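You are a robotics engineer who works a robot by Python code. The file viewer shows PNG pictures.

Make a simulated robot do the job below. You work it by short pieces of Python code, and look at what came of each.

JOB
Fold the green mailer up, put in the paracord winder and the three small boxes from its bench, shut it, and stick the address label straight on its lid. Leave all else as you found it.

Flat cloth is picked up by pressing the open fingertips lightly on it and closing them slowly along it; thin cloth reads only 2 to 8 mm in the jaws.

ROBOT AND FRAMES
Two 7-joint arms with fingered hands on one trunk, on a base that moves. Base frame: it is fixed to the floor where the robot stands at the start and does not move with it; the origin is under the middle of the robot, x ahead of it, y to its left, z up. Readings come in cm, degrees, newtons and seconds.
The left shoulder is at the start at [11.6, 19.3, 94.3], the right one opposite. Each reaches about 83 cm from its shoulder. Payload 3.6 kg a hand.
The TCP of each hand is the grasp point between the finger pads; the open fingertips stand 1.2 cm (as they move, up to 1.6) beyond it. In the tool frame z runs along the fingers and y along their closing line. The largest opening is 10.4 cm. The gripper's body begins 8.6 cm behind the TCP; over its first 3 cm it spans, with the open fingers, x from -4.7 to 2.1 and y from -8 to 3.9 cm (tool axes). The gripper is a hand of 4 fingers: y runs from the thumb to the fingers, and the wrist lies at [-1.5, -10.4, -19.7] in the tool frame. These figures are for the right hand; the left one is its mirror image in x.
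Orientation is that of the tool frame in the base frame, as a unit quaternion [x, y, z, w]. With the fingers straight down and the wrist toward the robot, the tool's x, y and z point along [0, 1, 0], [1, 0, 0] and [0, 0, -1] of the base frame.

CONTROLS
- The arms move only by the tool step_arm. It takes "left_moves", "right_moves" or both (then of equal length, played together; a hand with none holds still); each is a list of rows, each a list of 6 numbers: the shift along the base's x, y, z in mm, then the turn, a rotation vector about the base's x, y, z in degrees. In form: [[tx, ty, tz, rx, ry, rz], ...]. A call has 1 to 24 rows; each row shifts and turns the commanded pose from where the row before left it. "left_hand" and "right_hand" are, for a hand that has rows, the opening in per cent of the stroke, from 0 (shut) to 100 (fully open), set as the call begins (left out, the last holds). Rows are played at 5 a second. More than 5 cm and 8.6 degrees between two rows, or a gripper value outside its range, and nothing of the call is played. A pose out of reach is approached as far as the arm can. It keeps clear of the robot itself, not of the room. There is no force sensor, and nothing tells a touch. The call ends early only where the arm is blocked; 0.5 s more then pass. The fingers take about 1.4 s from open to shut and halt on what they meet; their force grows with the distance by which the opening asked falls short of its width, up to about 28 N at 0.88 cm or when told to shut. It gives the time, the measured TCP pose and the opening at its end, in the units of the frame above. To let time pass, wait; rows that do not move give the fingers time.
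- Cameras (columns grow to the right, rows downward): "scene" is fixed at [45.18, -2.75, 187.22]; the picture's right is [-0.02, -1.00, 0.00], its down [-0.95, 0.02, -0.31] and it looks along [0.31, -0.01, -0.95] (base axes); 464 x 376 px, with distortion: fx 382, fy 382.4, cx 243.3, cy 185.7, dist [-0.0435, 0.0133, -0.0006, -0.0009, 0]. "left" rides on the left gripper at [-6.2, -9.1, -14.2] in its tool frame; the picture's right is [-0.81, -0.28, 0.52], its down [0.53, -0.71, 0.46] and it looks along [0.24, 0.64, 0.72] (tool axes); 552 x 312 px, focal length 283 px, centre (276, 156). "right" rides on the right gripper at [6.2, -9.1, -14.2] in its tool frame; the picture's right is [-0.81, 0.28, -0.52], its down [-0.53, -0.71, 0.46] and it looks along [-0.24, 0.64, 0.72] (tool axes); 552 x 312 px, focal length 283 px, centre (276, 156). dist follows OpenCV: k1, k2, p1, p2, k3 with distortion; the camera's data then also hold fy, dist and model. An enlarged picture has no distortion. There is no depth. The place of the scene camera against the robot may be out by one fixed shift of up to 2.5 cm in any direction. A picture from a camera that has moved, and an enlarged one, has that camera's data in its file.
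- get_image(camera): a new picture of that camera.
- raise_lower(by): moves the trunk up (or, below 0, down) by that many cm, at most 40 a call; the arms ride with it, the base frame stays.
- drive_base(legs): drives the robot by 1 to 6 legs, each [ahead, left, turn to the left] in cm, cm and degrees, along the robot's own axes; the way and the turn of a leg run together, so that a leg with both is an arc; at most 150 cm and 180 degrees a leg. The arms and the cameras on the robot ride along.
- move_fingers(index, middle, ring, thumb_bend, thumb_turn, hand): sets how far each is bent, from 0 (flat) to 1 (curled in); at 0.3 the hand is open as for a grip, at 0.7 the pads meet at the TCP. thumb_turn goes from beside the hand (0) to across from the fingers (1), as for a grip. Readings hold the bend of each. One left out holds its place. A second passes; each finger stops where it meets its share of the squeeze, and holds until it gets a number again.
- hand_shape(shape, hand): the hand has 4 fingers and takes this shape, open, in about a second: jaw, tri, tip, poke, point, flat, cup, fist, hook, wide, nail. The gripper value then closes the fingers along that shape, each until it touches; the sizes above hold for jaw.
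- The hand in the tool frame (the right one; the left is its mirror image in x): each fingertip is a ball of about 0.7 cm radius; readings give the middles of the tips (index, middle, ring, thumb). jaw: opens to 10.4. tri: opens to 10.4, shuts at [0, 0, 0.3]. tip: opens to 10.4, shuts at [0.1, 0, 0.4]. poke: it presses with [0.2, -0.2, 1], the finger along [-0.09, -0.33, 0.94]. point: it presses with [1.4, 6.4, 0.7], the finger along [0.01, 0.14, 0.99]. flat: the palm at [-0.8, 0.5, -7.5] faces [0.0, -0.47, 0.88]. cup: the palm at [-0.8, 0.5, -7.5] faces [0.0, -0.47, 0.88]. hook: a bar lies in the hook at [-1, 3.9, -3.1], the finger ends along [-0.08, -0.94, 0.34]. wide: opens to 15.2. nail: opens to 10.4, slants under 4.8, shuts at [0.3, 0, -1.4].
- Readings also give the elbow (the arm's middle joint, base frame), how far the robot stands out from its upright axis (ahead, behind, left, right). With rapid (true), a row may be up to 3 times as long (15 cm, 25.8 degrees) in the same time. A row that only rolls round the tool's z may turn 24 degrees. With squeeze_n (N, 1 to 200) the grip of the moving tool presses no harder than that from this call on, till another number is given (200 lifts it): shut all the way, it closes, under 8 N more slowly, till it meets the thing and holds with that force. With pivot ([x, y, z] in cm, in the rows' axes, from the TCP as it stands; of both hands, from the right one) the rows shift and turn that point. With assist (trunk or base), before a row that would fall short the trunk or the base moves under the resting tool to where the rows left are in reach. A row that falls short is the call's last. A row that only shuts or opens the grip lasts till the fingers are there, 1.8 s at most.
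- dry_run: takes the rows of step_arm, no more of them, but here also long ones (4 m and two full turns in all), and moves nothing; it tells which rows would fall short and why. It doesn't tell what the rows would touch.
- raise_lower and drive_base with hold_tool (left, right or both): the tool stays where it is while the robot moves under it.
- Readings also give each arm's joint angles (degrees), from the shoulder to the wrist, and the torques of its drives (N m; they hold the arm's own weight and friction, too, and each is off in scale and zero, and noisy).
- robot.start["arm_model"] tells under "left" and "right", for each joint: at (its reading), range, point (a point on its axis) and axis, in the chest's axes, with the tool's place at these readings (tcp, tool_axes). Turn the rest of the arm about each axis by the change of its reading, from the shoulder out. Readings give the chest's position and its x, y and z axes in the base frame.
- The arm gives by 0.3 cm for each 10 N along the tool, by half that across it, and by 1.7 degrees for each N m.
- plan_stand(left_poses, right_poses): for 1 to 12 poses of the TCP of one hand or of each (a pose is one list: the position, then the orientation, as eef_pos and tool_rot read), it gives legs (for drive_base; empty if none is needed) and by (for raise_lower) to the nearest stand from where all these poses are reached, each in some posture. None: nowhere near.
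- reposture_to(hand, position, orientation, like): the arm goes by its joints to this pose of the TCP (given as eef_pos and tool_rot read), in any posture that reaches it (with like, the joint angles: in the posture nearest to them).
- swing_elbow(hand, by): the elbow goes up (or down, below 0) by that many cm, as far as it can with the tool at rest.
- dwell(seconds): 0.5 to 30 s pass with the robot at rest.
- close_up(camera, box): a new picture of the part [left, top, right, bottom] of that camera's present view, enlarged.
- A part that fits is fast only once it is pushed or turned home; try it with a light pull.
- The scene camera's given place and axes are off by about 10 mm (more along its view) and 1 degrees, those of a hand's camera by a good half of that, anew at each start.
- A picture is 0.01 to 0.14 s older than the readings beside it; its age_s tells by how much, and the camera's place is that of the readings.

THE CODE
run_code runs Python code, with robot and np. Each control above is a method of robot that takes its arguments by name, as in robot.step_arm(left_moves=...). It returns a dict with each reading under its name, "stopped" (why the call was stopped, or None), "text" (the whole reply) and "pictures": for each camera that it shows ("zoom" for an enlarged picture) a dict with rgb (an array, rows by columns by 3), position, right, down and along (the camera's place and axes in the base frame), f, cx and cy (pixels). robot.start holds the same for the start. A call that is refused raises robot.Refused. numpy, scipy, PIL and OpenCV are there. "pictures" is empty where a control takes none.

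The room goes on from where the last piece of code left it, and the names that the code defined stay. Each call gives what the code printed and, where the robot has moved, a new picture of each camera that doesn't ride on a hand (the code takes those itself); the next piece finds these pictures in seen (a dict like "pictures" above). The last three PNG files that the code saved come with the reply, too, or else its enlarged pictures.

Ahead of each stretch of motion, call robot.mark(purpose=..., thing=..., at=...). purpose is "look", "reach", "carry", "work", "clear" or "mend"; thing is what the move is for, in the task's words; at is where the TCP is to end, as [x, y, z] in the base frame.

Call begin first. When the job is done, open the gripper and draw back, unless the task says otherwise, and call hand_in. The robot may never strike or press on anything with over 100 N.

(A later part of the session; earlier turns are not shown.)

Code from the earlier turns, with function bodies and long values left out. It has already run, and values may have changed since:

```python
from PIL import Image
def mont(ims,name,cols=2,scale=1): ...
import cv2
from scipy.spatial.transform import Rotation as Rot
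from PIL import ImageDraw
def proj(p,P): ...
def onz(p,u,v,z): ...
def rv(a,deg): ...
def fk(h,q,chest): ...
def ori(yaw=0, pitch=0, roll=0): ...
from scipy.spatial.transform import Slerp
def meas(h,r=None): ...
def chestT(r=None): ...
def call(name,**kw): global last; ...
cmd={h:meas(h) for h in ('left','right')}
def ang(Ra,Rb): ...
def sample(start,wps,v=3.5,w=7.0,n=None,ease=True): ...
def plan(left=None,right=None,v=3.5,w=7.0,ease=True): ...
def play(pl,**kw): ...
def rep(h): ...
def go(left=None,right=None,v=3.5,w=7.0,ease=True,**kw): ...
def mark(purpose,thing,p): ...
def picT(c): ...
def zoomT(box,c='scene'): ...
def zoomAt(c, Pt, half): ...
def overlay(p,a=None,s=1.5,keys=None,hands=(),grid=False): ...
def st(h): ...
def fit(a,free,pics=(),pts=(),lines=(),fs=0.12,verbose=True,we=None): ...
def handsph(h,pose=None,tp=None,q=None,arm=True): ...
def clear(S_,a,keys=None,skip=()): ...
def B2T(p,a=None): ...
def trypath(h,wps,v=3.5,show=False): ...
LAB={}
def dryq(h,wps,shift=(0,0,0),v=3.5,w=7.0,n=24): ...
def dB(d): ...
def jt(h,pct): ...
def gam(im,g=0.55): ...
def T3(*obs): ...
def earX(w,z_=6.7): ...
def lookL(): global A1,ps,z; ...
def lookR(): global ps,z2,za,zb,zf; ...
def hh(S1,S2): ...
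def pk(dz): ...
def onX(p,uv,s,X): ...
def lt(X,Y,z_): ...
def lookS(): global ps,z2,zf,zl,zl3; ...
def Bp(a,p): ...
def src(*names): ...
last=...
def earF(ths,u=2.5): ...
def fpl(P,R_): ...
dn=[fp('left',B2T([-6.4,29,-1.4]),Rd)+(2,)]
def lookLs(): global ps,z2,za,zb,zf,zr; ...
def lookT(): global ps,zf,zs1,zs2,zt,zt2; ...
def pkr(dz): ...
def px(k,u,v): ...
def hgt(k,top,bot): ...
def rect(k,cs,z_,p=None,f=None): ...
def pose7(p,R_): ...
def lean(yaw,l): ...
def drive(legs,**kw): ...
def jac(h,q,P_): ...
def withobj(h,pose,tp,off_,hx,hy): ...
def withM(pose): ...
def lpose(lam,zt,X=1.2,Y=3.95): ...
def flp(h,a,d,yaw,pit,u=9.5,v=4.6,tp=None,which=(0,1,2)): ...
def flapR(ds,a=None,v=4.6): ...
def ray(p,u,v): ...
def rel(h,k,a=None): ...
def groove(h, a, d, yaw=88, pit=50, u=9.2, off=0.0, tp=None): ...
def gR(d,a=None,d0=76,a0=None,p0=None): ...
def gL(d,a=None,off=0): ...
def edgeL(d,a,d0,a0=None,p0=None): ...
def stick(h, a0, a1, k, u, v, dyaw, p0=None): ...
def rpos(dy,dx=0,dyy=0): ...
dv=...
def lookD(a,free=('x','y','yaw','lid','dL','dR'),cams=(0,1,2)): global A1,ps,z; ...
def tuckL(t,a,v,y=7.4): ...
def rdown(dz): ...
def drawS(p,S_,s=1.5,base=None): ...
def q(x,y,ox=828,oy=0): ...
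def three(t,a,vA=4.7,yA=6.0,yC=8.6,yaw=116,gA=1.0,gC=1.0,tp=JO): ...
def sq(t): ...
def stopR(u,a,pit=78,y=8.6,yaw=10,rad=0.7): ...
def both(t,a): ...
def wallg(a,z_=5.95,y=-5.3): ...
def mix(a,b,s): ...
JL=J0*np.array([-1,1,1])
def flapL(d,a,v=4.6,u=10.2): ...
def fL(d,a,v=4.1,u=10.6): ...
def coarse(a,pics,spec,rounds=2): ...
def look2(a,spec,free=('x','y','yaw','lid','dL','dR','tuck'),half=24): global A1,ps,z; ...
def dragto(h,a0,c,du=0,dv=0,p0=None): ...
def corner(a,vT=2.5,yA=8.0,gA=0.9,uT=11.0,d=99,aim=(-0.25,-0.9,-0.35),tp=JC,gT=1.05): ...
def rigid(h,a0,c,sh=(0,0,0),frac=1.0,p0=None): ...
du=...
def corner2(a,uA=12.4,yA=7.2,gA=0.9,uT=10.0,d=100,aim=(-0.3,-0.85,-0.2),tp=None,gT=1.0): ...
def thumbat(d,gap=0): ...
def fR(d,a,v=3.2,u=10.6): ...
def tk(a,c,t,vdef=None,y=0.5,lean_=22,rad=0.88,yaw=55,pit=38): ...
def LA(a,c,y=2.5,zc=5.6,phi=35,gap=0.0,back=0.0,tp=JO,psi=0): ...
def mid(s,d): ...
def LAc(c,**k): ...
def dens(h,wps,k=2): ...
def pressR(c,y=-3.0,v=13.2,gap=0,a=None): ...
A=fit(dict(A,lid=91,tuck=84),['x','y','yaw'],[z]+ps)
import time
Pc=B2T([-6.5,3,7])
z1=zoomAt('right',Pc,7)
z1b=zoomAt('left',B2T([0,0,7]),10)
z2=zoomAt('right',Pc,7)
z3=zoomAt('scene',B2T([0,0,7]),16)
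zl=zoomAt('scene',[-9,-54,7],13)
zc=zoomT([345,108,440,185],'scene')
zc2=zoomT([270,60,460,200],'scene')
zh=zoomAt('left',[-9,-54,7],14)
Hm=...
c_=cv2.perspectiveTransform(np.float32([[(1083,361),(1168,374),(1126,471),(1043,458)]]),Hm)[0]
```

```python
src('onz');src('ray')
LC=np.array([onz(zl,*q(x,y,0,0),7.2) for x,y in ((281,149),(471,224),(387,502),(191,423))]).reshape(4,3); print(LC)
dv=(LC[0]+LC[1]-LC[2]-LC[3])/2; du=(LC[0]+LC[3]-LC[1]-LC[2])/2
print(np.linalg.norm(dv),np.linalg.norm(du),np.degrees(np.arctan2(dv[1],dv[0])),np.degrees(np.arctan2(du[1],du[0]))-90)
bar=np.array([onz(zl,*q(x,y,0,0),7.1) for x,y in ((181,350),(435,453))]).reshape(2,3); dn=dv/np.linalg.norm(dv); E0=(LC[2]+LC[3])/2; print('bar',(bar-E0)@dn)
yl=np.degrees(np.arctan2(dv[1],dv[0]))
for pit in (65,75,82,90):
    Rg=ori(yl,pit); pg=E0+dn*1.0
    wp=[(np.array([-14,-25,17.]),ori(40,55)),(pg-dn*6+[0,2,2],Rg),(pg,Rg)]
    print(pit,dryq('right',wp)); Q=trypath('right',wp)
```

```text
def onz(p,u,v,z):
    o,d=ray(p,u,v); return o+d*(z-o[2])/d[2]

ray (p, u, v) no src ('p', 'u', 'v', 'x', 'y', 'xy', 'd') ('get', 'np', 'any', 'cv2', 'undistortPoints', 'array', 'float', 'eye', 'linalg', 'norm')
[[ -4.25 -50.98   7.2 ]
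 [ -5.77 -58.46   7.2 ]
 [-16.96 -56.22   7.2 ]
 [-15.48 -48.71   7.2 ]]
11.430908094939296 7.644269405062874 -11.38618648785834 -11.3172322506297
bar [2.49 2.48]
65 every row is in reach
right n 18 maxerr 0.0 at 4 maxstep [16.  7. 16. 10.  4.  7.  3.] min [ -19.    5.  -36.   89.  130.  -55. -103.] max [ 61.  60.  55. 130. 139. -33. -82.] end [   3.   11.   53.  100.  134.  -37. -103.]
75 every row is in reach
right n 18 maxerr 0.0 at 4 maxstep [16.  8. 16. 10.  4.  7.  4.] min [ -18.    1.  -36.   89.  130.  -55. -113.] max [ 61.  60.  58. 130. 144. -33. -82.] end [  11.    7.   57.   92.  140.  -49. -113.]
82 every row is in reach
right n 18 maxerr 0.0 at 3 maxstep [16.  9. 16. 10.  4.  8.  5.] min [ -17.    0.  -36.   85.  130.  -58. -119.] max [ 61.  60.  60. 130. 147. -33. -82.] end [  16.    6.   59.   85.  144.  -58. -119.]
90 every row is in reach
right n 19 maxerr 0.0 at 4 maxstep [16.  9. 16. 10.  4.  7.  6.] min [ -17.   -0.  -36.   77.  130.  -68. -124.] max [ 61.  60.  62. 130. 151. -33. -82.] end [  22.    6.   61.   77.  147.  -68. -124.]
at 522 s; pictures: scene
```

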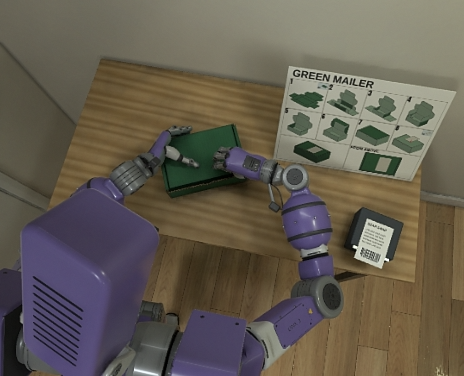

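```python
A.update(lid=94.0,tuck=84,B=87,F=87.5,dL=90,dR=90)
dl=np.array([-dn[1],dn[0],0])
def boxd(Q,c,ax,half):
    L_=np.abs((Q-c)@np.array(ax).T)-half; return np.linalg.norm(np.maximum(L_,0),axis=1)+np.minimum(L_.max(1),0)
def envd(S_):
    Q=np.array([s[0] for s in S_]);r=np.array([s[1] for s in S_]);Z=np.array([0,0,1.]);res=[]
    for nm,c,ax,hf in (('bench',np.array([8.3,4,-4.13]),np.eye(3),np.array([26.6,72,4.])),('disp',np.array([-7.68,-54.15,3.5]),[dn,dl,Z],np.array([5.5,6,3.6])),('box',B2T([0,0,3.7]),[dB([1,0,0]),dB([0,1,0]),Z],np.array([8,11.7,3.75]))):
        d=boxd(Q,c,ax,hf)-r; i=d.argmin(); res.append((round(float(d[i]),1),nm,S_[i][2]))
    return sorted(res)
Rg=ori(yl,82); pg=E0+dn*0.8+[0,0,0.1]
wpR=[(np.array([-2,-14,14.5]),ori(66,46)),(np.array([-10,-28,17.5]),ori(32,56)),(np.array([-18,-43,15]),ori(2,70)),(pg-dn*5.5+dl*0.8+[0,0,2.0],ori(yl+1,80)),(pg-dn*3.5,Rg,1.5)]
pp=sample(cmd['right'],wpR); Q=trypath('right',wpR)
for (p,R_),qq in zip(pp,Q): print(p.round(1),envd(handsph('right',(p,R_),jt('right',30),q=qq)),fk('right',qq,chestT())[2][3].round(0))
print(dryq('right',wpR))
# left: lift, then hover with shut fingers left of the label's place
RLp=ori(A['yaw']-75,48); pLp=B2T([3.5,8.5,13.0])
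pL0,RL0=cmd['left']
wpL=[(pL0+dB([0.3,0.3,2.5]),RL0,1.5),(pL0+dB([0,1.5,6]),Slerp([0,1],Rot.from_matrix([RL0,RLp]))(0.25).as_matrix()),(pLp,RLp)]
pp=sample(cmd['left'],wpL); Q=trypath('left',wpL)
for (p,R_),qq in zip(pp,Q): print(p.round(1),envd(handsph('left',(p,R_),q=qq))[:2],envd(handsph('left',(p,R_),jt('left',0),q=qq))[:1])
print(dryq('left',wpL))
```

```text
right n 18 maxerr 0.1 at 4 maxstep [16.  9. 16. 10.  3.  8.  6.] min [ -14.    2.  -36.   88.  130.  -61. -117.] max [ 62.  62.  63. 128. 145. -26. -76.] end [  13.    3.   63.   88.  144.  -61. -117.]
[ 0.6 -9.8 11.2] [(1.2, 'box', 'thumb'), (8.8, 'bench', 'thumb'), (11.5, 'disp', 'forearm')] [-30. -40.  18.]
[ -0.9 -12.3  13.1] [(3.5, 'box', 'thumb'), (10.7, 'bench', 'thumb'), (12.2, 'disp', 'forearm')] [-34. -43.  19.]
[ -2.5 -14.8  14.7] [(6.1, 'box', 'thumb'), (12.2, 'bench', 'thumb'), (13.4, 'disp', 'forearm')] [-37. -46.  20.]
[ -4.  -17.6  15.3] [(8.4, 'box', 'thumb'), (12.7, 'bench', 'thumb'), (13.3, 'disp', 'wrist')] [-42. -47.  21.]
[ -5.6 -20.3  15.9] [(10.8, 'box', 'thumb'), (13.3, 'bench', 'thumb'), (13.3, 'disp', 'wrist')] [-46. -47.  20.]
[ -7.2 -23.1  16.5] [(13.4, 'box', 'f1'), (13.8, 'bench', 'thumb'), (14.3, 'disp', 'wrist')] [-50. -45.  19.]
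[ -8.8 -25.9  17. ] [(14.4, 'bench', 'thumb'), (15.5, 'disp', 'wrist'), (16.1, 'box', 'f0')] [-54. -44.  18.]
[-10.4 -28.7  17.4] [(14.7, 'bench', 'thumb'), (16.1, 'disp', 'wrist'), (18.7, 'box', 'f0')] [-58. -41.  17.]
[-12.  -31.8  16.9] [(14.1, 'bench', 'thumb'), (15.5, 'disp', 'thumb'), (21.3, 'box', 'f0')] [-60. -38.  15.]
[-13.6 -34.8  16.4] [(13.5, 'disp', 'thumb'), (13.6, 'bench', 'thumb'), (24.1, 'box', 'f0')] [-62. -34.  14.]
[-15.3 -37.9  15.9] [(11.2, 'disp', 'thumb'), (13.0, 'bench', 'thumb'), (27.1, 'box', 'f0')] [-62. -31.  12.]
[-16.9 -40.9  15.3] [(9.5, 'disp', 'thumb'), (12.4, 'bench', 'thumb'), (30.3, 'box', 'f0')] [-62. -28.  11.]
[-18.3 -43.9  14.4] [(8.4, 'disp', 'thumb'), (11.5, 'bench', 'thumb'), (33.2, 'box', 'f0')] [-61. -25.  10.]
[-19.2 -46.6  12.4] [(7.5, 'disp', 'thumb'), (9.5, 'bench', 'thumb'), (35.5, 'box', 'f0')] [-59. -24.   8.]
[-20.2 -49.3  10.4] [(7.2, 'disp', 'thumb'), (7.7, 'bench', 'thumb'), (38.1, 'box', 'f0')] [-56. -23.   7.]
[-20.2 -51.    8.8] [(6.2, 'bench', 'thumb'), (6.8, 'disp', 'thumb'), (39.5, 'box', 'f0')] [-54. -23.   6.]
[-19.3 -51.6   7.8] [(5.0, 'bench', 'thumb'), (5.6, 'disp', 'f1'), (39.4, 'box', 'f0')] [-53. -23.   6.]
[-18.9 -51.9   7.3] [(4.3, 'bench', 'thumb'), (5.0, 'disp', 'f1'), (39.4, 'box', 'f0')] [-52. -24.   6.]
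every row is in reach
left n 15 maxerr 0.0 at 12 maxstep [3. 3. 4. 2. 2. 6. 4.] min [ 58.  25. -66. 108.  10. -62.  53.] max [ 74.  55. -40. 115.  18.   1.  97.] end [ 74.  55. -66. 108.  10.   1.  53.]
[6.6 0.3 8.9] [(0.2, 'box', 'f2'), (5.6, 'bench', 'f2')] [(-1.5, 'box', 'f2')]
[ 6.7  0.6 10.4] [(0.7, 'box', 'f2'), (7.1, 'bench', 'f2')] [(-0.1, 'box', 'f2')]
[ 6.5  0.9 11.6] [(1.8, 'box', 'f2'), (8.8, 'bench', 'f2')] [(1.2, 'box', 'f2')]
[ 6.2  1.2 12.7] [(3.4, 'box', 'f2'), (10.6, 'bench', 'f2')] [(2.5, 'box', 'f2')]
[ 6.   1.5 13.9] [(4.4, 'box', 'thumb'), (12.0, 'bench', 'thumb')] [(3.8, 'box', 'f2')]
[ 5.7  2.  14.1] [(4.1, 'box', 'thumb'), (11.7, 'bench', 'thumb')] [(4.2, 'box', 'f2')]
[ 5.5  2.5 13.9] [(3.4, 'box', 'thumb'), (11.0, 'bench', 'thumb')] [(4.3, 'box', 'f2')]
[ 5.3  3.  13.8] [(2.8, 'box', 'thumb'), (10.4, 'bench', 'thumb')] [(4.4, 'box', 'f2')]
[ 5.   3.5 13.7] [(2.3, 'box', 'thumb'), (9.9, 'bench', 'thumb')] [(4.5, 'box', 'f2')]
[ 4.8  4.  13.6] [(1.8, 'box', 'thumb'), (9.3, 'bench', 'thumb')] [(4.7, 'box', 'f2')]
[ 4.6  4.6 13.4] [(1.3, 'box', 'thumb'), (8.9, 'bench', 'thumb')] [(4.6, 'box', 'thumb')]
[ 4.4  5.1 13.3] [(0.9, 'box', 'thumb'), (8.5, 'bench', 'thumb')] [(4.4, 'box', 'thumb')]
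[ 4.1  5.6 13.2] [(0.6, 'box', 'thumb'), (8.2, 'bench', 'thumb')] [(4.3, 'box', 'thumb')]
[ 3.9  6.1 13.1] [(0.4, 'box', 'thumb'), (8.0, 'bench', 'thumb')] [(4.1, 'box', 'thumb')]
[ 3.8  6.4 13. ] [(0.4, 'box', 'thumb'), (7.9, 'bench', 'thumb')] [(4.1, 'box', 'thumb')]
every row is in reach
at 522 s; pictures: scene
```

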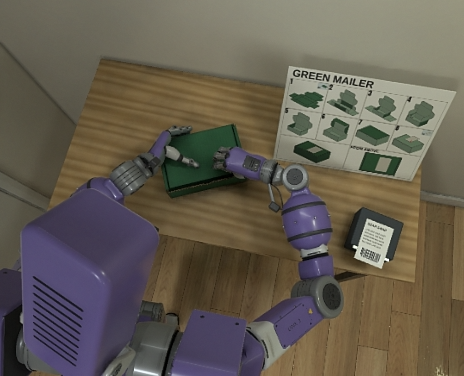

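```python
for yw,pit,rl in ((-75,30,0),(-60,30,0),(-60,20,0),(-45,30,0),(-45,20,0),(-90,25,0),(-30,25,0),(-60,30,25),(-60,30,-25)):
    R_=ori(A['yaw']+yw,pit,rl); print(yw,pit,rl,round(ang(R_,RL0)),(JL@R_.T)[:,2].round(2),end=' ')
    Q=trypath('left',wpL[:1]+[(pLp,R_),(B2T([4,-2,8.2]),R_),(B2T([-4,-5,8.2]),R_)])
```

```text
-75 30 0 85 [-0.14 -0.16  0.16 -0.44] left n 21 maxerr 0.1 at 13 maxstep [ 5.  6.  5.  6. 10.  6. 10.] min [ 58.  25. -76.  92.  16. -62.  13.] max [ 92.  54. -40. 112.  60. -21.  97.] end [ 78.  28. -67. 103.  29. -35.  28.]
-60 30 0 76 [-0.14 -0.16  0.16 -0.44] left n 20 maxerr 0.0 at 17 maxstep [2. 6. 2. 6. 5. 5. 5.] min [ 58.  23. -65. 100.   6. -62.  41.] max [ 78.  50. -40. 118.  27. -39.  97.] end [ 72.  23. -65. 108.   6. -51.  47.]
-60 20 0 77 [-0.23 -0.23  0.09 -0.38] left n 20 maxerr 0.0 at 17 maxstep [2. 6. 2. 6. 5. 4. 6.] min [ 58.  20. -66.  97.  16. -62.  33.] max [ 83.  46. -40. 116.  40. -49.  97.] end [ 79.  20. -66. 105.  19. -60.  43.]
-45 30 0 69 [-0.14 -0.16  0.16 -0.44] left n 19 maxerr 0.0 at 15 maxstep [2. 6. 2. 6. 4. 5. 4.] min [ 58.  16. -67. 103.  -9. -68.  56.] max [ 74.  43. -40. 123.  17. -56.  97.] end [ 71.  16. -67. 108.  -9. -68.  59.]
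-45 20 0 68 [-0.23 -0.23  0.09 -0.38] left n 19 maxerr 0.0 at 15 maxstep [2. 6. 2. 6. 3. 4. 5.] min [ 58.  15. -68. 100.   6. -74.  50.] max [ 81.  41. -40. 120.  24. -60.  97.] end [ 78.  15. -68. 106.   6. -74.  57.]
-90 25 0 97 [-0.19 -0.19  0.12 -0.41] left n 23 maxerr 0.1 at 11 maxstep [ 4.  6.  4.  6. 10.  4. 14.] min [ 58.  25. -68.  80.  16. -62. -36.] max [ 87.  49. -40. 110.  97. -27.  97.] end [ 84.  27. -68.  94.  69. -34. -10.]
-30 25 0 63 [-0.19 -0.19  0.12 -0.41] left n 18 maxerr 0.0 at 14 maxstep [2. 5. 2. 7. 3. 4. 4.] min [ 58.   9. -71. 100. -10. -86.  63.] max [ 78.  35. -40. 122.  17. -60.  97.] end [ 75.   9. -71. 104. -10. -86.  68.]
-60 30 25 99 [-0.28  0.06  0.72 -0.42] left n 23 maxerr 0.0 at 15 maxstep [ 5.  6.  5.  6. 10.  6. 10.] min [ 58.  25. -82.  93.  16. -62.   2.] max [ 97.  54. -40. 112.  61. -21.  97.] end [ 82.  28. -72. 104.  31. -35.  18.]
-60 30 -25 55 [-0.03 -0.41 -0.44 -0.41] left n 17 maxerr 0.0 at 13 maxstep [2. 6. 2. 6. 4. 4. 4.] min [ 58.  15. -63. 103.  -8. -69.  65.] max [ 72.  41. -40. 122.  17. -58.  97.] end [ 68.  15. -63. 108.  -8. -69.  69.]
at 522 s; pictures: none, as the robot has not moved
```

```python
RLp=ori(A['yaw']-58,26,-8); pLp=B2T([3.5,6.0,13.0])
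wpL=[(pL0+dB([0.3,0.3,2.5]),RL0,1.5),(pL0+dB([0,1.2,5.5]),Slerp([0,1],Rot.from_matrix([RL0,RLp]))(0.25).as_matrix()),(pLp,RLp)]
pl=plan(left=wpL,right=wpR); n=len(pl['left']); print(n,dryq('left',wpL))
print([envd(handsph('left',x,arm=False))[0] for x in pl['left'][:7]])
mark('reach','address label',wpR[-1][0])
r=play({h:x[:5] for h,x in pl.items()},right_hand=30)
if not r.get('stopped'): r=play({h:x[5:] for h,x in pl.items()},left_hand=0)
ps=[picT(c) for c in ('left','right')]
zl=zoomAt('scene',[-13,-53,7],13); zr=zoomAt('right',E0,8)
def ovl(p,C,s=1.5,hands=('right',),col=(0,0,255)):
    im=Image.fromarray(overlay(p,None,s,hands=hands)); d=ImageDraw.Draw(im); uv=proj(p,np.vstack([C,C[:1]]))*s; d.line([tuple(x) for x in uv],fill=col); return np.array(im)
mont([ovl(zl,LC),ovl(zr,LC),overlay(ps[0],A,1.5),ovl(ps[1],LC)],'a.png'); st('right')
```

```text
18 every row is in reach
[(0.1, 'box', 'f2'), (0.4, 'box', 'f2'), (0.8, 'box', 'f2'), (1.6, 'box', 'f2'), (2.7, 'box', 'f2'), (3.8, 'box', 'f2'), (4.6, 'box', 'thumb')]
left t 523.7 at [ 6.4   1.04 12.23] err [ 0.09  0.03 -0.08] rot err [-0.3  0.1 -0. ] w 9.86 q [62.9, 27.5, -41.3, 112.2, 19.4, -63.2, 90.2]
right t 523.7 at [ -5.49 -20.33  15.96] err [0.14 0.02 0.1 ] rot err [-0.2  0.4  0.1] w 3.08 q [13.4, 61.5, 4.6, 118.0, 139.6, -28.5, -80.3]
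left t 526.7 at [ 4.95  4.22 12.74] err [ 0.1   0.08 -0.26] rot err [-0.2  0.2 -0.1] w 1.88 q [77.0, 41.5, -58.1, 117.2, 23.1, -54.1, 48.9]
right t 526.7 at [-18.72 -51.78   7.47] err [0.15 0.15 0.17] rot err [0.1 0.1 0. ] w 3.08 q [10.4, 4.5, 59.4, 88.8, 148.2, -58.5, -119.5]
right bend [0.58, 0.58, 0.58, 0.58, 1.0] tips [[0.62, 2.29, 0.36], [-1.09, 2.34, 0.4], [-2.77, 2.27, 0.0], [0.04, -2.46, 0.3]] tq [-0.98, 7.96, 3.35, 6.49, 0.73, -0.58, 0.1] 
 tipsT [[-17.93, -51.31, 9.69], [-18.22, -52.99, 9.73], [-18.95, -54.56, 9.72], [-18.76, -51.73, 4.99]]
at 527 s; pictures: scene, a.png
```

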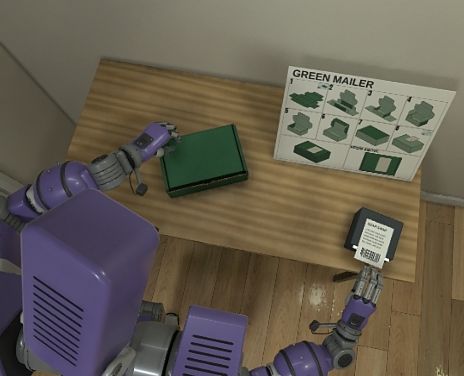

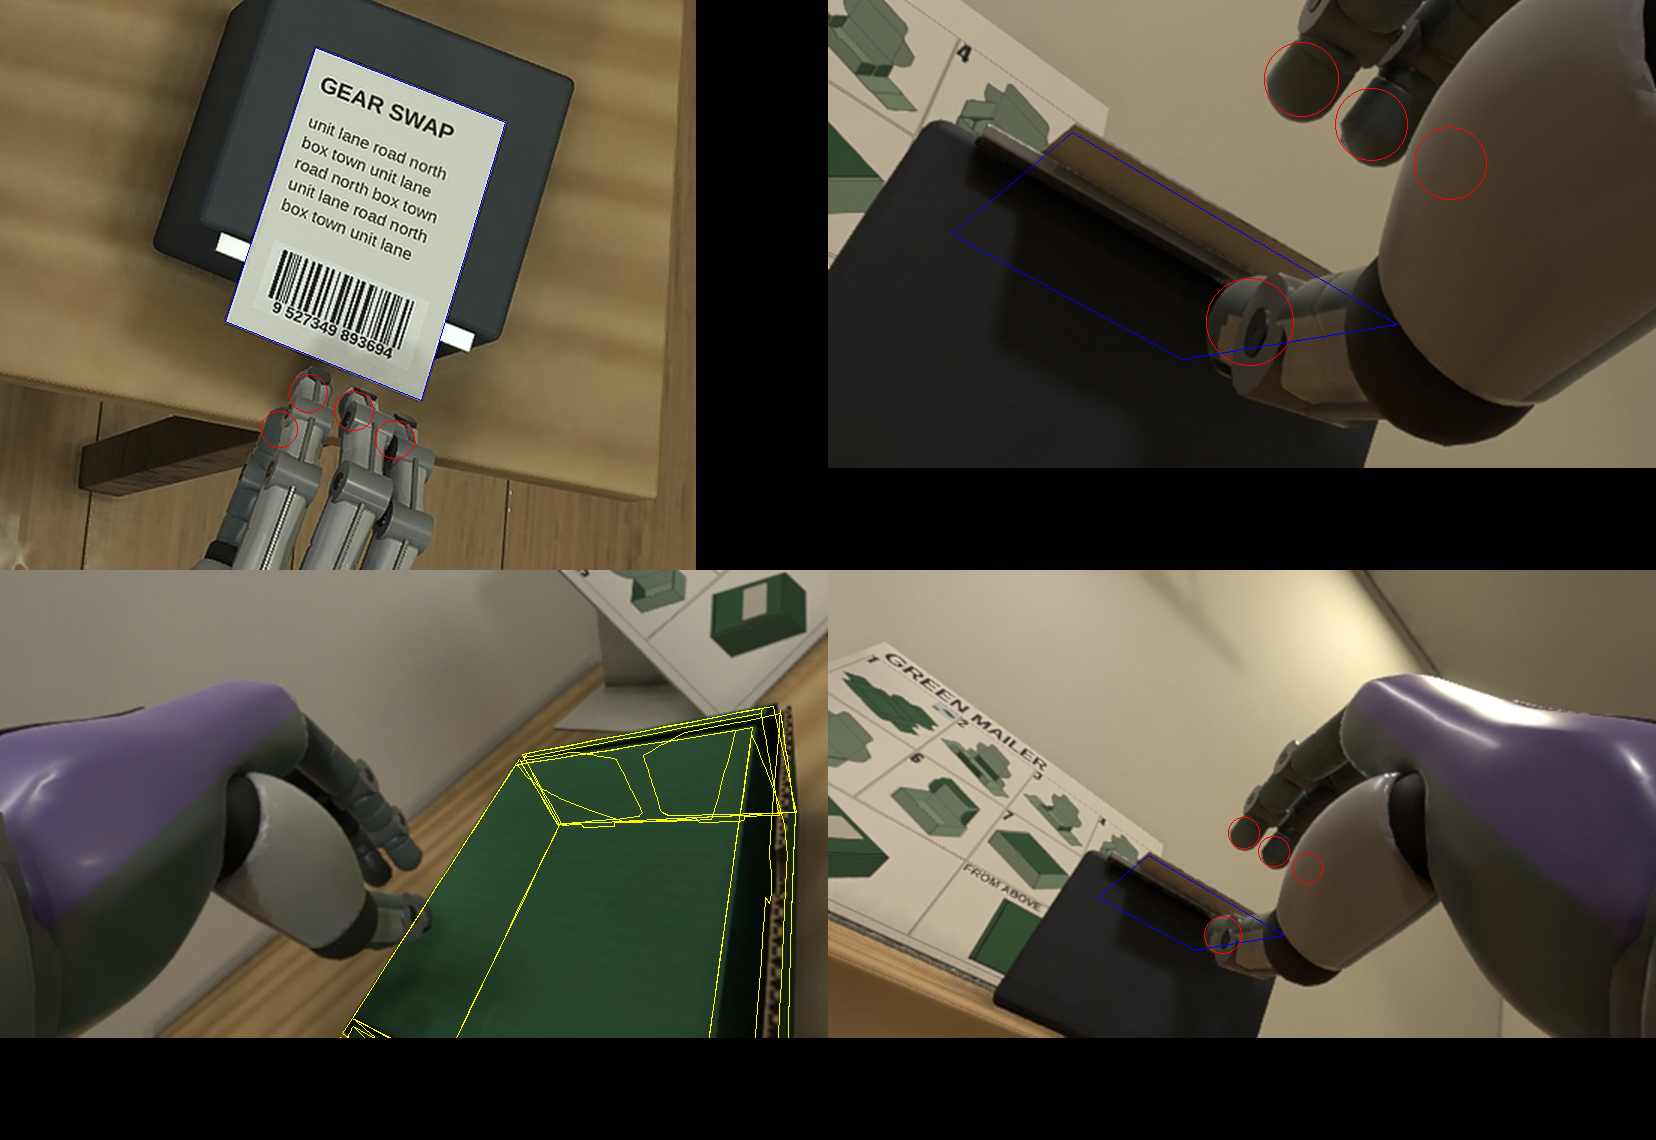

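```python
pgc=E0+dn*0.8+np.array([-0.15,0.0,0.03])
mark('reach','address label',pgc)
r=go(right=[(pgc,Rg,1.2)])
r=call('step_arm',right_moves=[[0]*6],right_hand=0,squeeze_n=10)
rep('right'); st('right'); st('left')
ps=[picT(c) for c in ('left','right')]
zl=zoomAt('scene',[-13,-53,7],13); zr=zoomAt('right',E0,8)
mont([ovl(zl,LC),gam(ovl(zr,LC))],'a.png')
```

```text
right t 528.3 at [-15.36 -52.67   7.18] err [ 0.22 -0.05 -0.05] rot err [0.1 0.2 0.2] w 3.08 q [14.8, 6.9, 57.6, 85.8, 145.9, -56.7, -120.0]
right t 530.0 at [-15.46 -52.59   7.45] err [0.12 0.03 0.22] rot err [-0.   0.1  0.2] w 0.01 q [14.7, 6.9, 57.7, 85.9, 146.0, -56.7, -120.0]
right bend [0.69, 0.7, 0.71, 0.7, 1.0] tips [[0.6, 0.5, 0.51], [-1.02, 0.55, 0.41], [-2.81, 0.48, 0.11], [0.02, -0.79, 0.28]] tq [0.05, 8.13, 2.33, 4.96, 0.3, -0.32, 0.05] 
 tipsT [[-14.78, -52.12, 7.87], [-15.19, -53.69, 7.94], [-15.84, -55.38, 7.91], [-15.3, -52.61, 6.63]]
left bend [0.7, 0.71, 0.71, 0.73, 1.0] tips [[-0.36, 0.43, 0.33], [1.0, 0.18, 0.31], [2.82, 0.31, 0.11], [0.12, -0.24, 0.09]] tq [9.47, 2.85, 9.9, 3.99, -0.46, 0.86, -0.01] 
 tipsT [[5.27, 3.65, 12.67], [5.64, 4.97, 12.49], [6.45, 6.61, 12.6], [4.83, 4.38, 12.57]]
at 530 s; pictures: scene, a.png
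```

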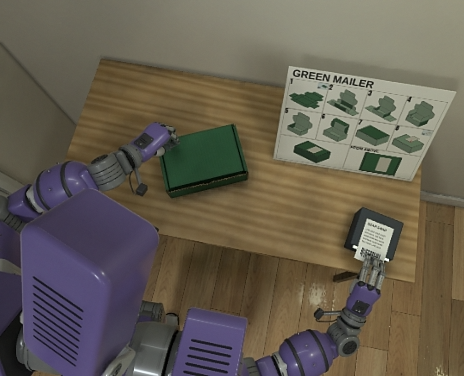

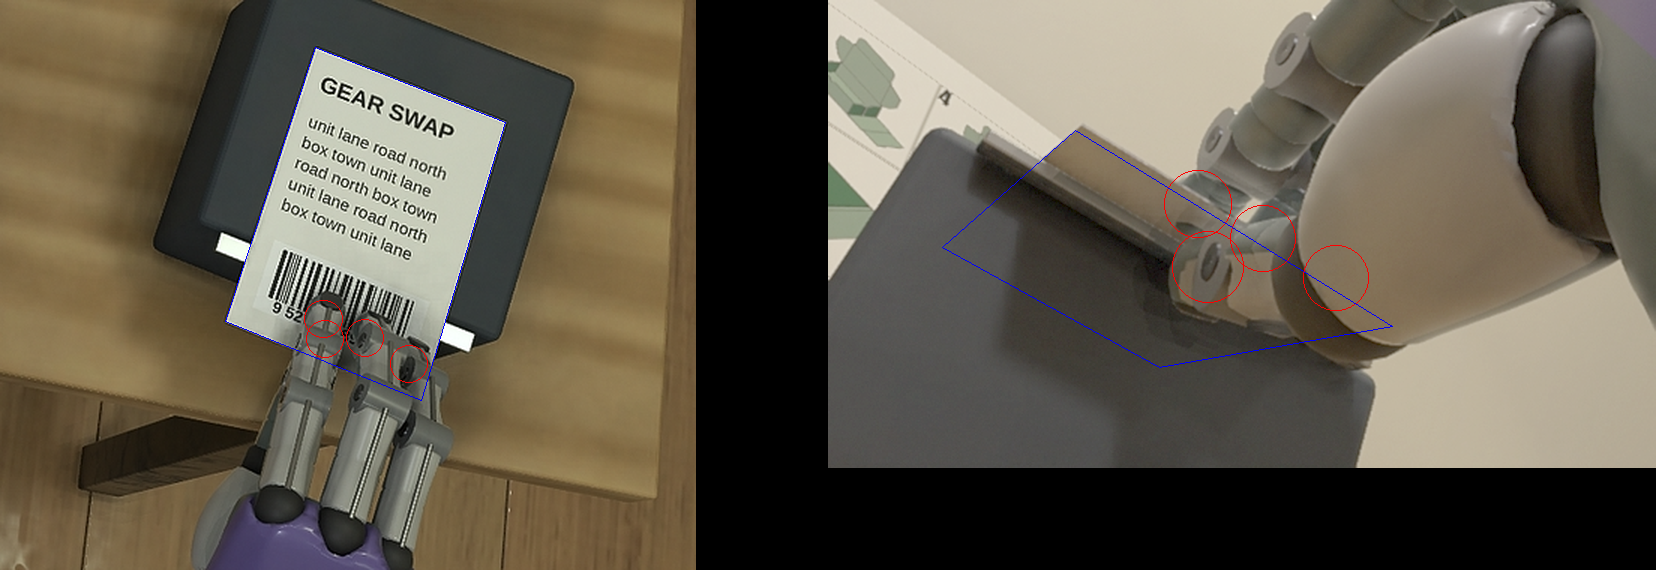

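```python
p_,R_=cmd['right']
wp=[(p_-dn*0.6+[0,0,0.8],R_,0.4),(p_-dn*1.8+[0,0,3.2],R_,0.8)]
mark('carry','address label',wp[-1][0])
pm0,Rm0=meas('right'); LH=(LC+[0,0,0.08]-pm0)@Rm0
r=go(right=wp); st('right')
def LW(): 
    p,R_=meas('right'); return p+LH@R_.T
ps=[picT(c) for c in ('left','right')]
zl=zoomAt('scene',[-13,-53,7],13); zr=zoomAt('right',LW().mean(0),12); zh=zoomAt('left',LW().mean(0),12)
mont([ovl(zl,LW()),gam(ovl(zr,LW())),ovl(zh,LW())],'a.png')
```

```text
right t 531.8 at [-17.21 -52.18  10.56] err [0.14 0.08 0.13] rot err [0.1 0.3 0. ] w 0.01 q [10.3, 5.8, 58.7, 94.5, 146.6, -52.4, -115.7]
right bend [0.7, 0.7, 0.71, 0.71, 1.0] tips [[0.59, 0.46, 0.33], [-1.15, 0.57, 0.37], [-2.73, 0.21, -0.03], [-0.04, -0.71, 0.24]] tq [-0.42, 8.89, 3.55, 6.38, 0.72, -0.54, 0.08] 
 tipsT [[-16.71, -51.68, 10.97], [-17.0, -53.4, 11.07], [-17.75, -54.86, 10.77], [-17.09, -52.25, 9.82]]
at 532 s; pictures: scene, a.png
```

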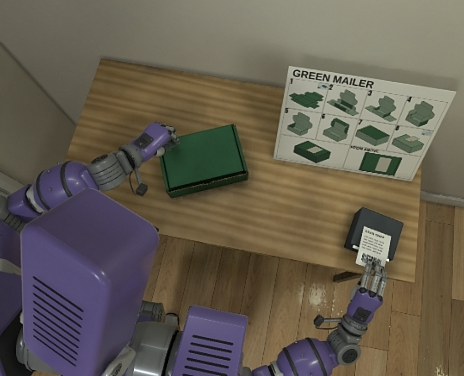

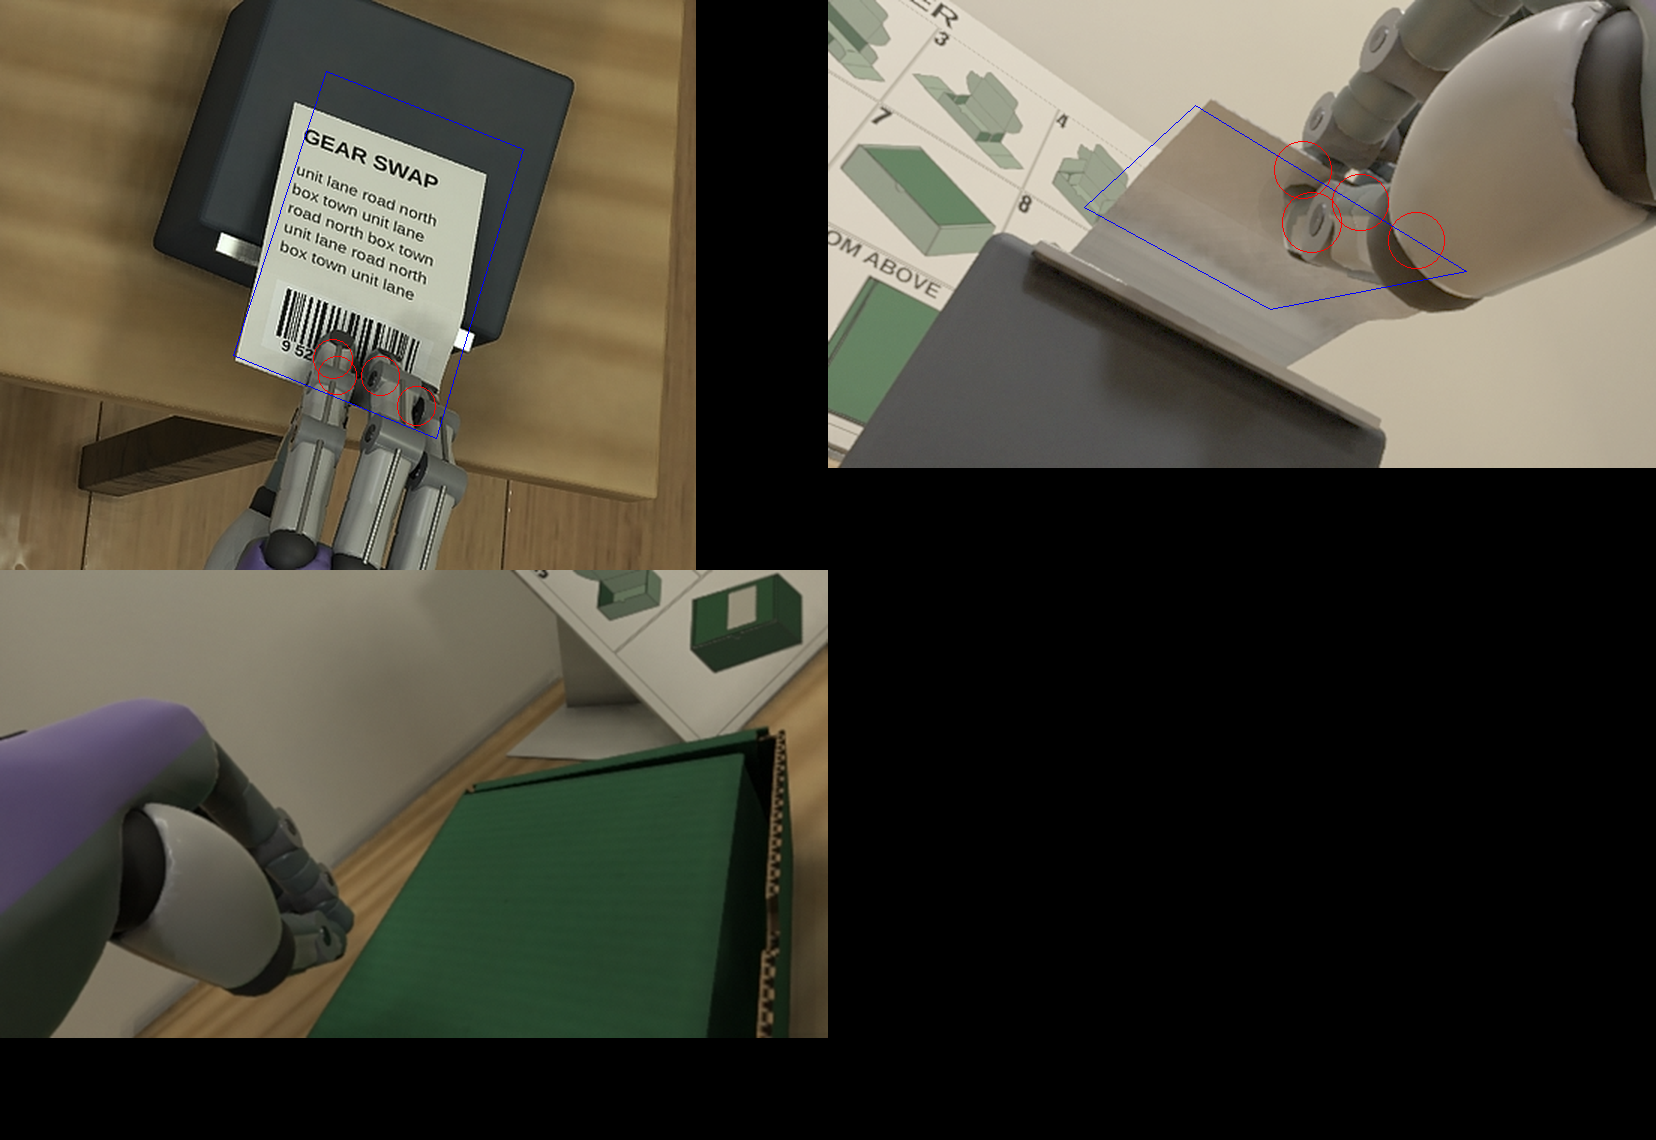

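```python
p_,R_=cmd['right']
wp=[(p_+[0,0.3,4.5],R_,1.5),(np.array([-15.5,-48.5,20.5]),ori(-5,80),2.2)]
print(dryq('right',wp))
mark('carry','address label',wp[-1][0])
r=go(right=wp); st('right')
ps=[picT(c) for c in ('left','right')]
zl=zoomAt('scene',LW().mean(0),13); zr=zoomAt('right',LW().mean(0)-[0,0,2],14)
mont([ovl(zl,LW()),gam(ovl(zr,LW())),ovl(ps[0],LW()),ovl(ps[1],LW())],'a.png')
```

```text
every row is in reach
right t 534.0 at [-15.32 -48.48  20.53] err [0.18 0.02 0.03] rot err [ 0.  -0.1 -0.1] w 0.01 q [1.6, 12.1, 55.4, 115.2, 144.7, -35.4, -100.8]
right bend [0.7, 0.7, 0.71, 0.71, 1.0] tips [[0.7, 0.32, 0.46], [-1.15, 0.57, 0.37], [-2.73, 0.21, -0.03], [-0.04, -0.71, 0.24]] tq [-1.11, 7.92, 4.99, 6.1, 0.72, -0.46, 0.07] 
 tipsT [[-14.75, -47.83, 20.77], [-14.96, -49.67, 21.03], [-15.56, -51.2, 20.74], [-15.21, -48.53, 19.79]]
at 534 s; pictures: scene, a.png
```

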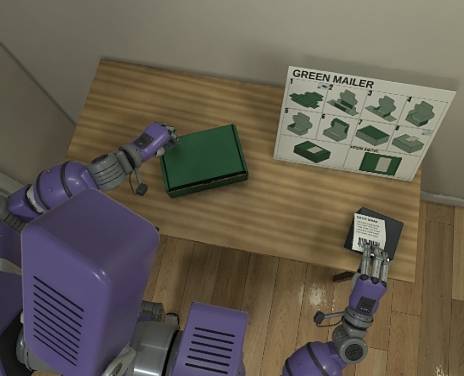

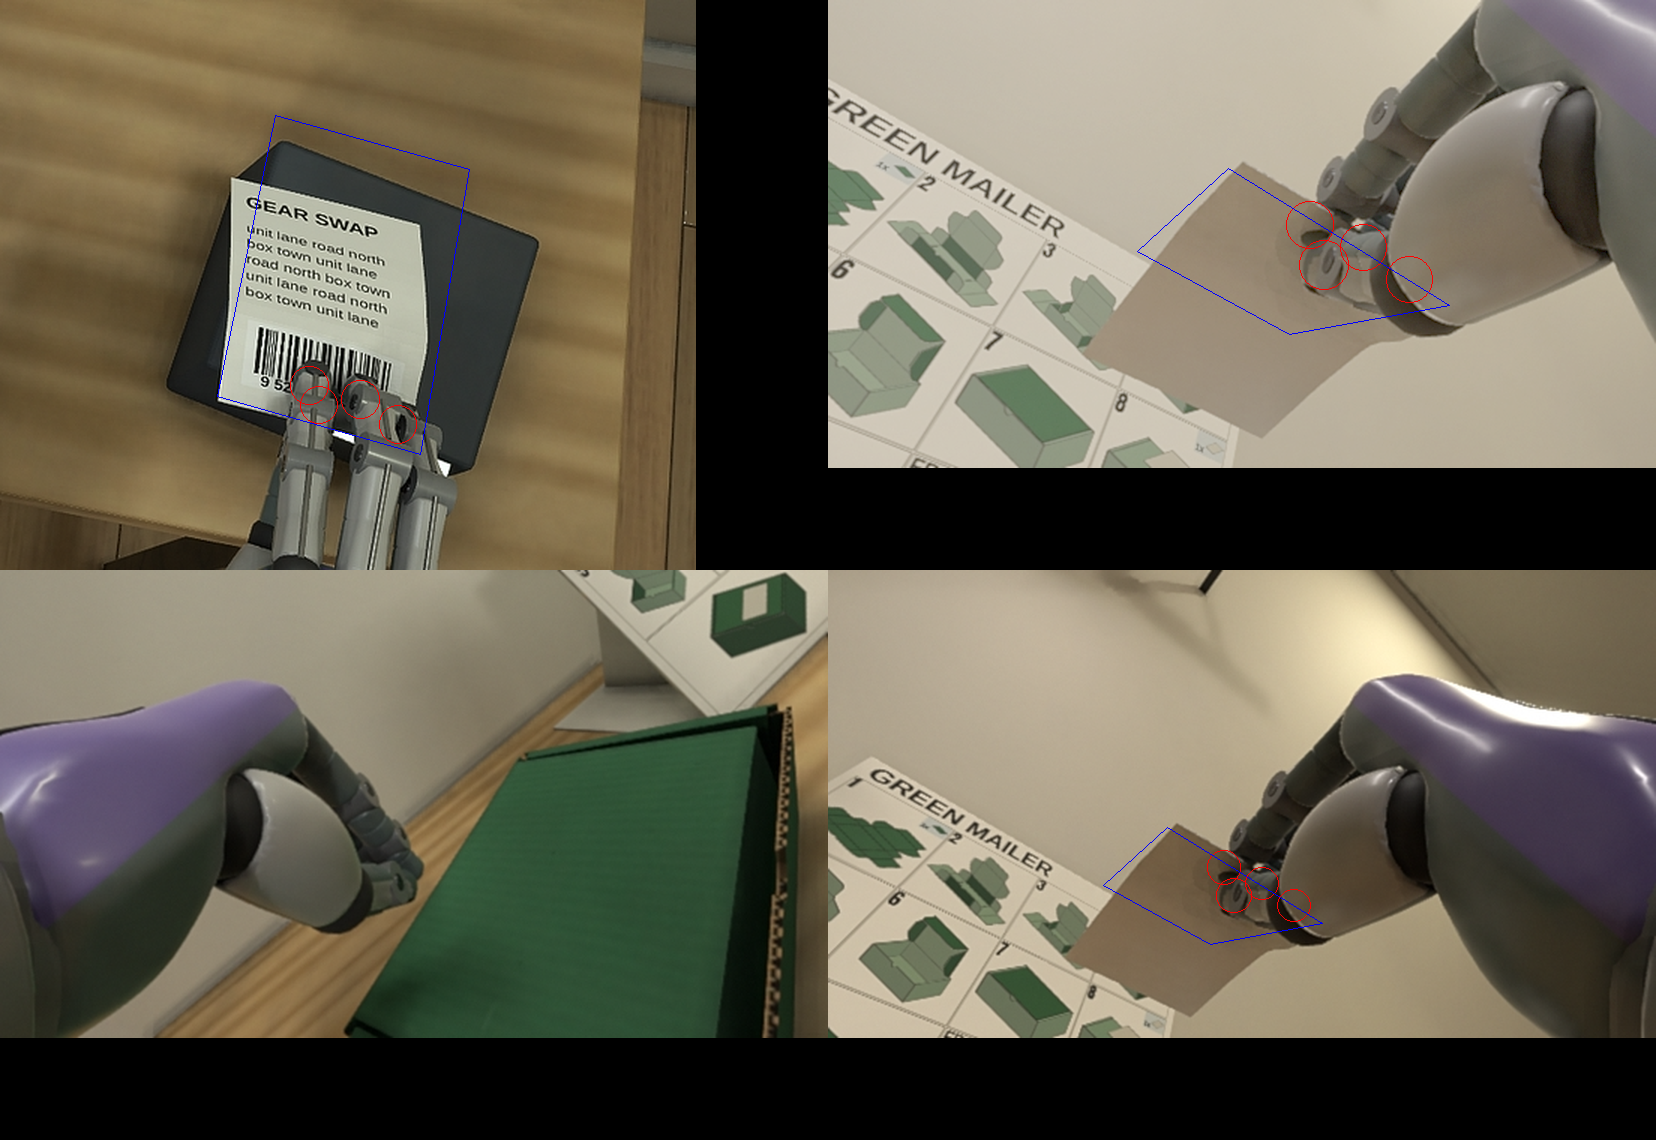

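```python
def tri2(obs):
    M=np.zeros((3,3));b=np.zeros(3);rs=[]
    for p,uv in obs:
        o,d=ray(p,*uv); d=d/np.linalg.norm(d); P=np.eye(3)-np.outer(d,d); M+=P;b+=P@o; rs.append((o,P))
    X=np.linalg.solve(M,b); return X,max(np.linalg.norm(P@(X-o)) for o,P in rs)
pm,Rm=meas('right'); res={}
for k,s_,r_ in (('FL',(231,178),(1084,359)),('FR',(419,224),(1262,437)),('NL',(218,401),(1244,162))):
    X,e=tri2([(zl,q(*s_,0,0)),(zr,q(*r_))]); res[k]=X; print(k,X,round(e,2),'rel',X-pm,'tool',(X-pm)@Rm)
e_=res['FL']-res['FR']; print(np.linalg.norm(e_),e_@Rm, LH)
```

```text
FL [ -5.89 -45.58  15.44] 0.18 rel [ 9.43  2.91 -5.09] tool [ 3.74 -3.44  9.88]
FR [ -6.43 -53.09  15.73] 0.16 rel [ 8.89 -4.6  -4.8 ] tool [-3.79 -3.12  9.96]
NL [-16.01 -44.71  20.64] 0.12 rel [-0.69  3.78  0.11] tool [ 3.7  -0.07 -1.03]
7.538097486791312 [ 7.53 -0.32 -0.08] [[ 3.76  1.34 10.6 ]
 [-3.87  1.32 10.57]
 [-3.85 -0.28 -0.73]
 [ 3.81 -0.27 -0.74]]
at 534 s; pictures: none, as the robot has not moved
```

```python
zb=zoomAt('scene',B2T([0,0,7]),16)
A1=fit(A,['x','y','yaw','B','F'],[zb])
mont([overlay(zb,A1,2),gam(overlay(zb,None,2))],'a.png')
tpR=np.array(last['right_fingertips'])
for pit in (56,60,64,68):
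    R_=ori(A['yaw'],pit)
    for zz in (9.3,10):
        p=B2T([-3.9,-2,zz]); S_=handsph('right',(p,R_),arm=False); print(pit,zz,envd(S_)[:2],clear(S_,A,['F','lid']))
R_=ori(A['yaw']+0.5,63)
wp=[(np.array([-6,-28,20.]),ori(12,72)),(B2T([-2.2,-4,17]),R_),(B2T([-2.0,-2,15.3]),R_,1.5),(B2T([-3.9,-2,9.6]),R_)]
print(dryq('right',wp)); Q=trypath('right',wp); print(Q.round())
```

```text
{'x': 4.39, 'y': -2.93, 'yaw': 25.52, 'B': 86.53, 'F': 84.53} median res 0.028 n 300
56 9.3 [(0.4, 'box', 'thumb'), (7.6, 'bench', 'cam')] [(0.7, 'F', 'thumb'), (0.8, 'lid', 'thumb')]
56 10 [(1.1, 'box', 'thumb'), (8.3, 'bench', 'cam')] [(1.4, 'F', 'thumb'), (1.5, 'lid', 'thumb')]
60 9.3 [(0.2, 'box', 'thumb'), (6.3, 'bench', 'wrist')] [(0.5, 'F', 'thumb'), (0.7, 'lid', 'thumb')]
60 10 [(0.9, 'box', 'thumb'), (7.0, 'bench', 'wrist')] [(1.2, 'F', 'thumb'), (1.4, 'lid', 'thumb')]
64 9.3 [(-0.0, 'box', 'thumb'), (4.7, 'bench', 'wrist')] [(0.3, 'F', 'thumb'), (0.6, 'lid', 'thumb')]
64 10 [(0.7, 'box', 'thumb'), (5.4, 'bench', 'wrist')] [(0.9, 'F', 'thumb'), (1.3, 'lid', 'thumb')]
68 9.3 [(-0.3, 'box', 'thumb'), (3.2, 'bench', 'wrist')] [(0.0, 'F', 'thumb'), (0.4, 'lid', 'thumb')]
68 10 [(0.3, 'box', 'thumb'), (3.9, 'bench', 'wrist')] [(0.6, 'F', 'thumb'), (1.0, 'lid', 'thumb')]
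every row is in reach
right n 18 maxerr 0.1 at 16 maxstep [ 8.  6. 10.  3.  9.  8.  3.] min [  -0.   11.  -37.  114.  119.  -35. -101.] max [ 43.  42.  54. 132. 143.  22. -89.] end [ 27.  25. -24. 114. 119.   5. -98.]
[[   1.   12.   54.  117.  143.  -35. -100.]
 [   1.   11.   50.  121.  140.  -32.  -98.]
 [   0.   12.   46.  124.  137.  -29.  -97.]
 [  -0.   13.   41.  127.  134.  -26.  -95.]
 [  -0.   15.   35.  129.  131.  -22.  -94.]
 [   0.   18.   29.  130.  128.  -17.  -92.]
 [   1.   23.   23.  131.  126.  -12.  -90.]
 [   3.   27.   15.  132.  124.   -6.  -89.]
 [   7.   33.    7.  131.  123.    1.  -89.]
 [  13.   38.   -2.  130.  125.    8.  -91.]
 [  20.   41.  -12.  129.  128.   13.  -93.]
 [  28.   42.  -21.  126.  132.   17.  -96.]
 [  36.   42.  -29.  124.  136.   20.  -99.]
 [  43.   40.  -36.  120.  139.   21. -101.]
 [  42.   38.  -37.  120.  136.   22. -101.]
 [  40.   35.  -36.  119.  132.   20. -100.]
 [  31.   30.  -29.  116.  123.   11.  -98.]
 [  27.   25.  -24.  114.  119.    5.  -98.]]
at 534 s; pictures: scene, a.png
```

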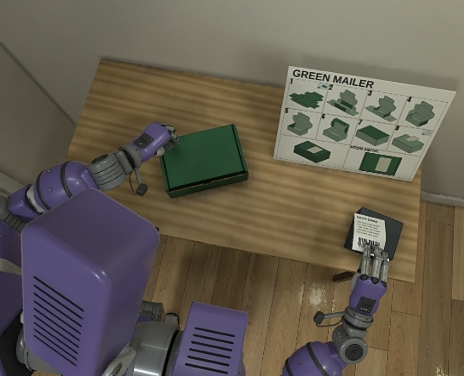

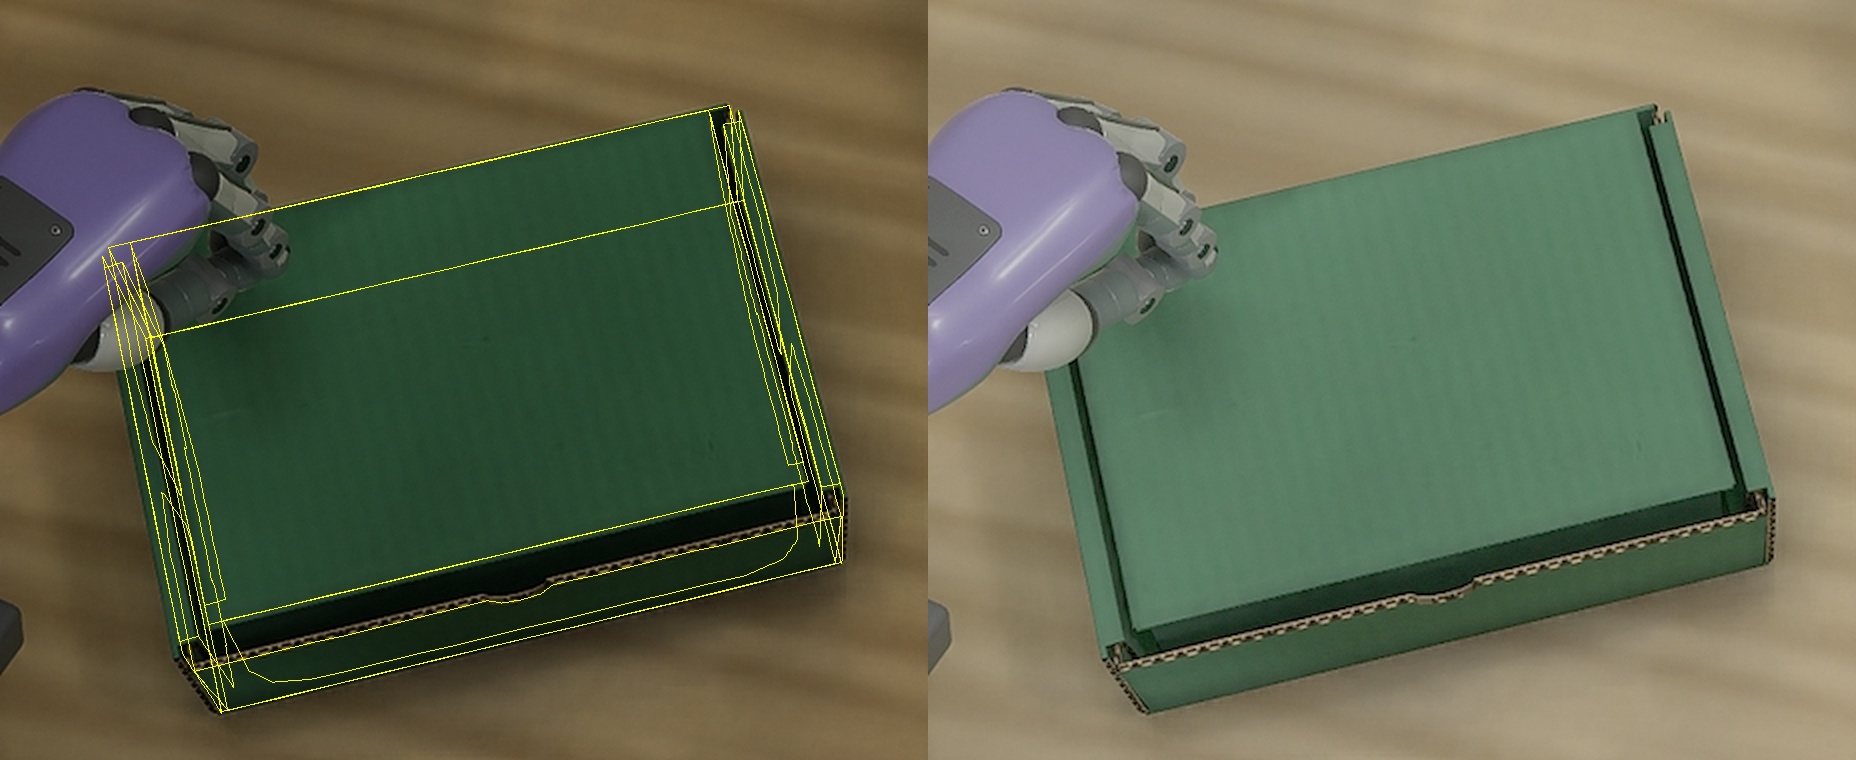

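```python
A.update(x=4.39,y=-2.93,yaw=25.5,B=86.5,F=85.5,lid=94.5)
RP_=ori(A['yaw']+0.3,62)@rv([0,0,1],0)
# level the far edge (it hung 2.4 deg low on the left)
ed=np.array([7.53,-0.32,-0.08]);ed/=np.linalg.norm(ed)
def align(R_,ed):
    e=R_@ed; t=dB([0,1,0]); ax=np.cross(e,t); s=np.linalg.norm(ax); return rv(ax/s,np.degrees(np.arcsin(s)))@R_
RP_=align(RP_,ed); print(ang(RP_,ori(A['yaw'],62)),RP_@ed)
wp=[(np.array([-6,-28,20.]),ori(12,72)),(B2T([-2.4,-4.5,17.2]),RP_),(B2T([-2.0,-2,15.6]),RP_,1.5)]
t_=dryq('right',wp); print(t_)
if t_.startswith('every'):
    mark('carry','address label',wp[-1][0])
    r=go(right=wp,v=3.0); st('right')
    ps=[picT(c) for c in ('left','right')]
    zl=zoomAt('scene',B2T([1,-1,9]),14); zr=zoomAt('right',B2T([3,-2,10]),14)
    mont([gam(overlay(zl,None,1.5,hands=['right'])),gam(overlay(zr,None,1.5)),overlay(ps[0],None,1.5),overlay(ps[1],A,1.5,keys=['lid'])],'a.png')
```

```text
2.5082185482859702 [-0.43  0.9  -0.  ]
every row is in reach
right t 538.2 at [ 3.51 -5.4  15.7 ] err [0.07 0.2  0.1 ] rot err [0.  0.1 0. ] w 0.01 q [41.6, 35.0, -36.9, 120.4, 139.7, 24.9, -106.1]
right bend [0.7, 0.71, 0.71, 0.7, 1.0] tips [[0.61, 0.32, 0.35], [-1.05, 0.37, 0.41], [-2.73, 0.21, -0.03], [-0.04, -0.71, 0.24]] tq [6.86, 3.59, 5.87, 5.66, -0.25, -0.51, 0.04] 
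 tipsT [[3.69, -4.66, 15.84], [4.43, -6.14, 15.8], [4.68, -7.87, 15.81], [3.41, -5.46, 14.96]]
at 538 s; pictures: scene, a.png
```

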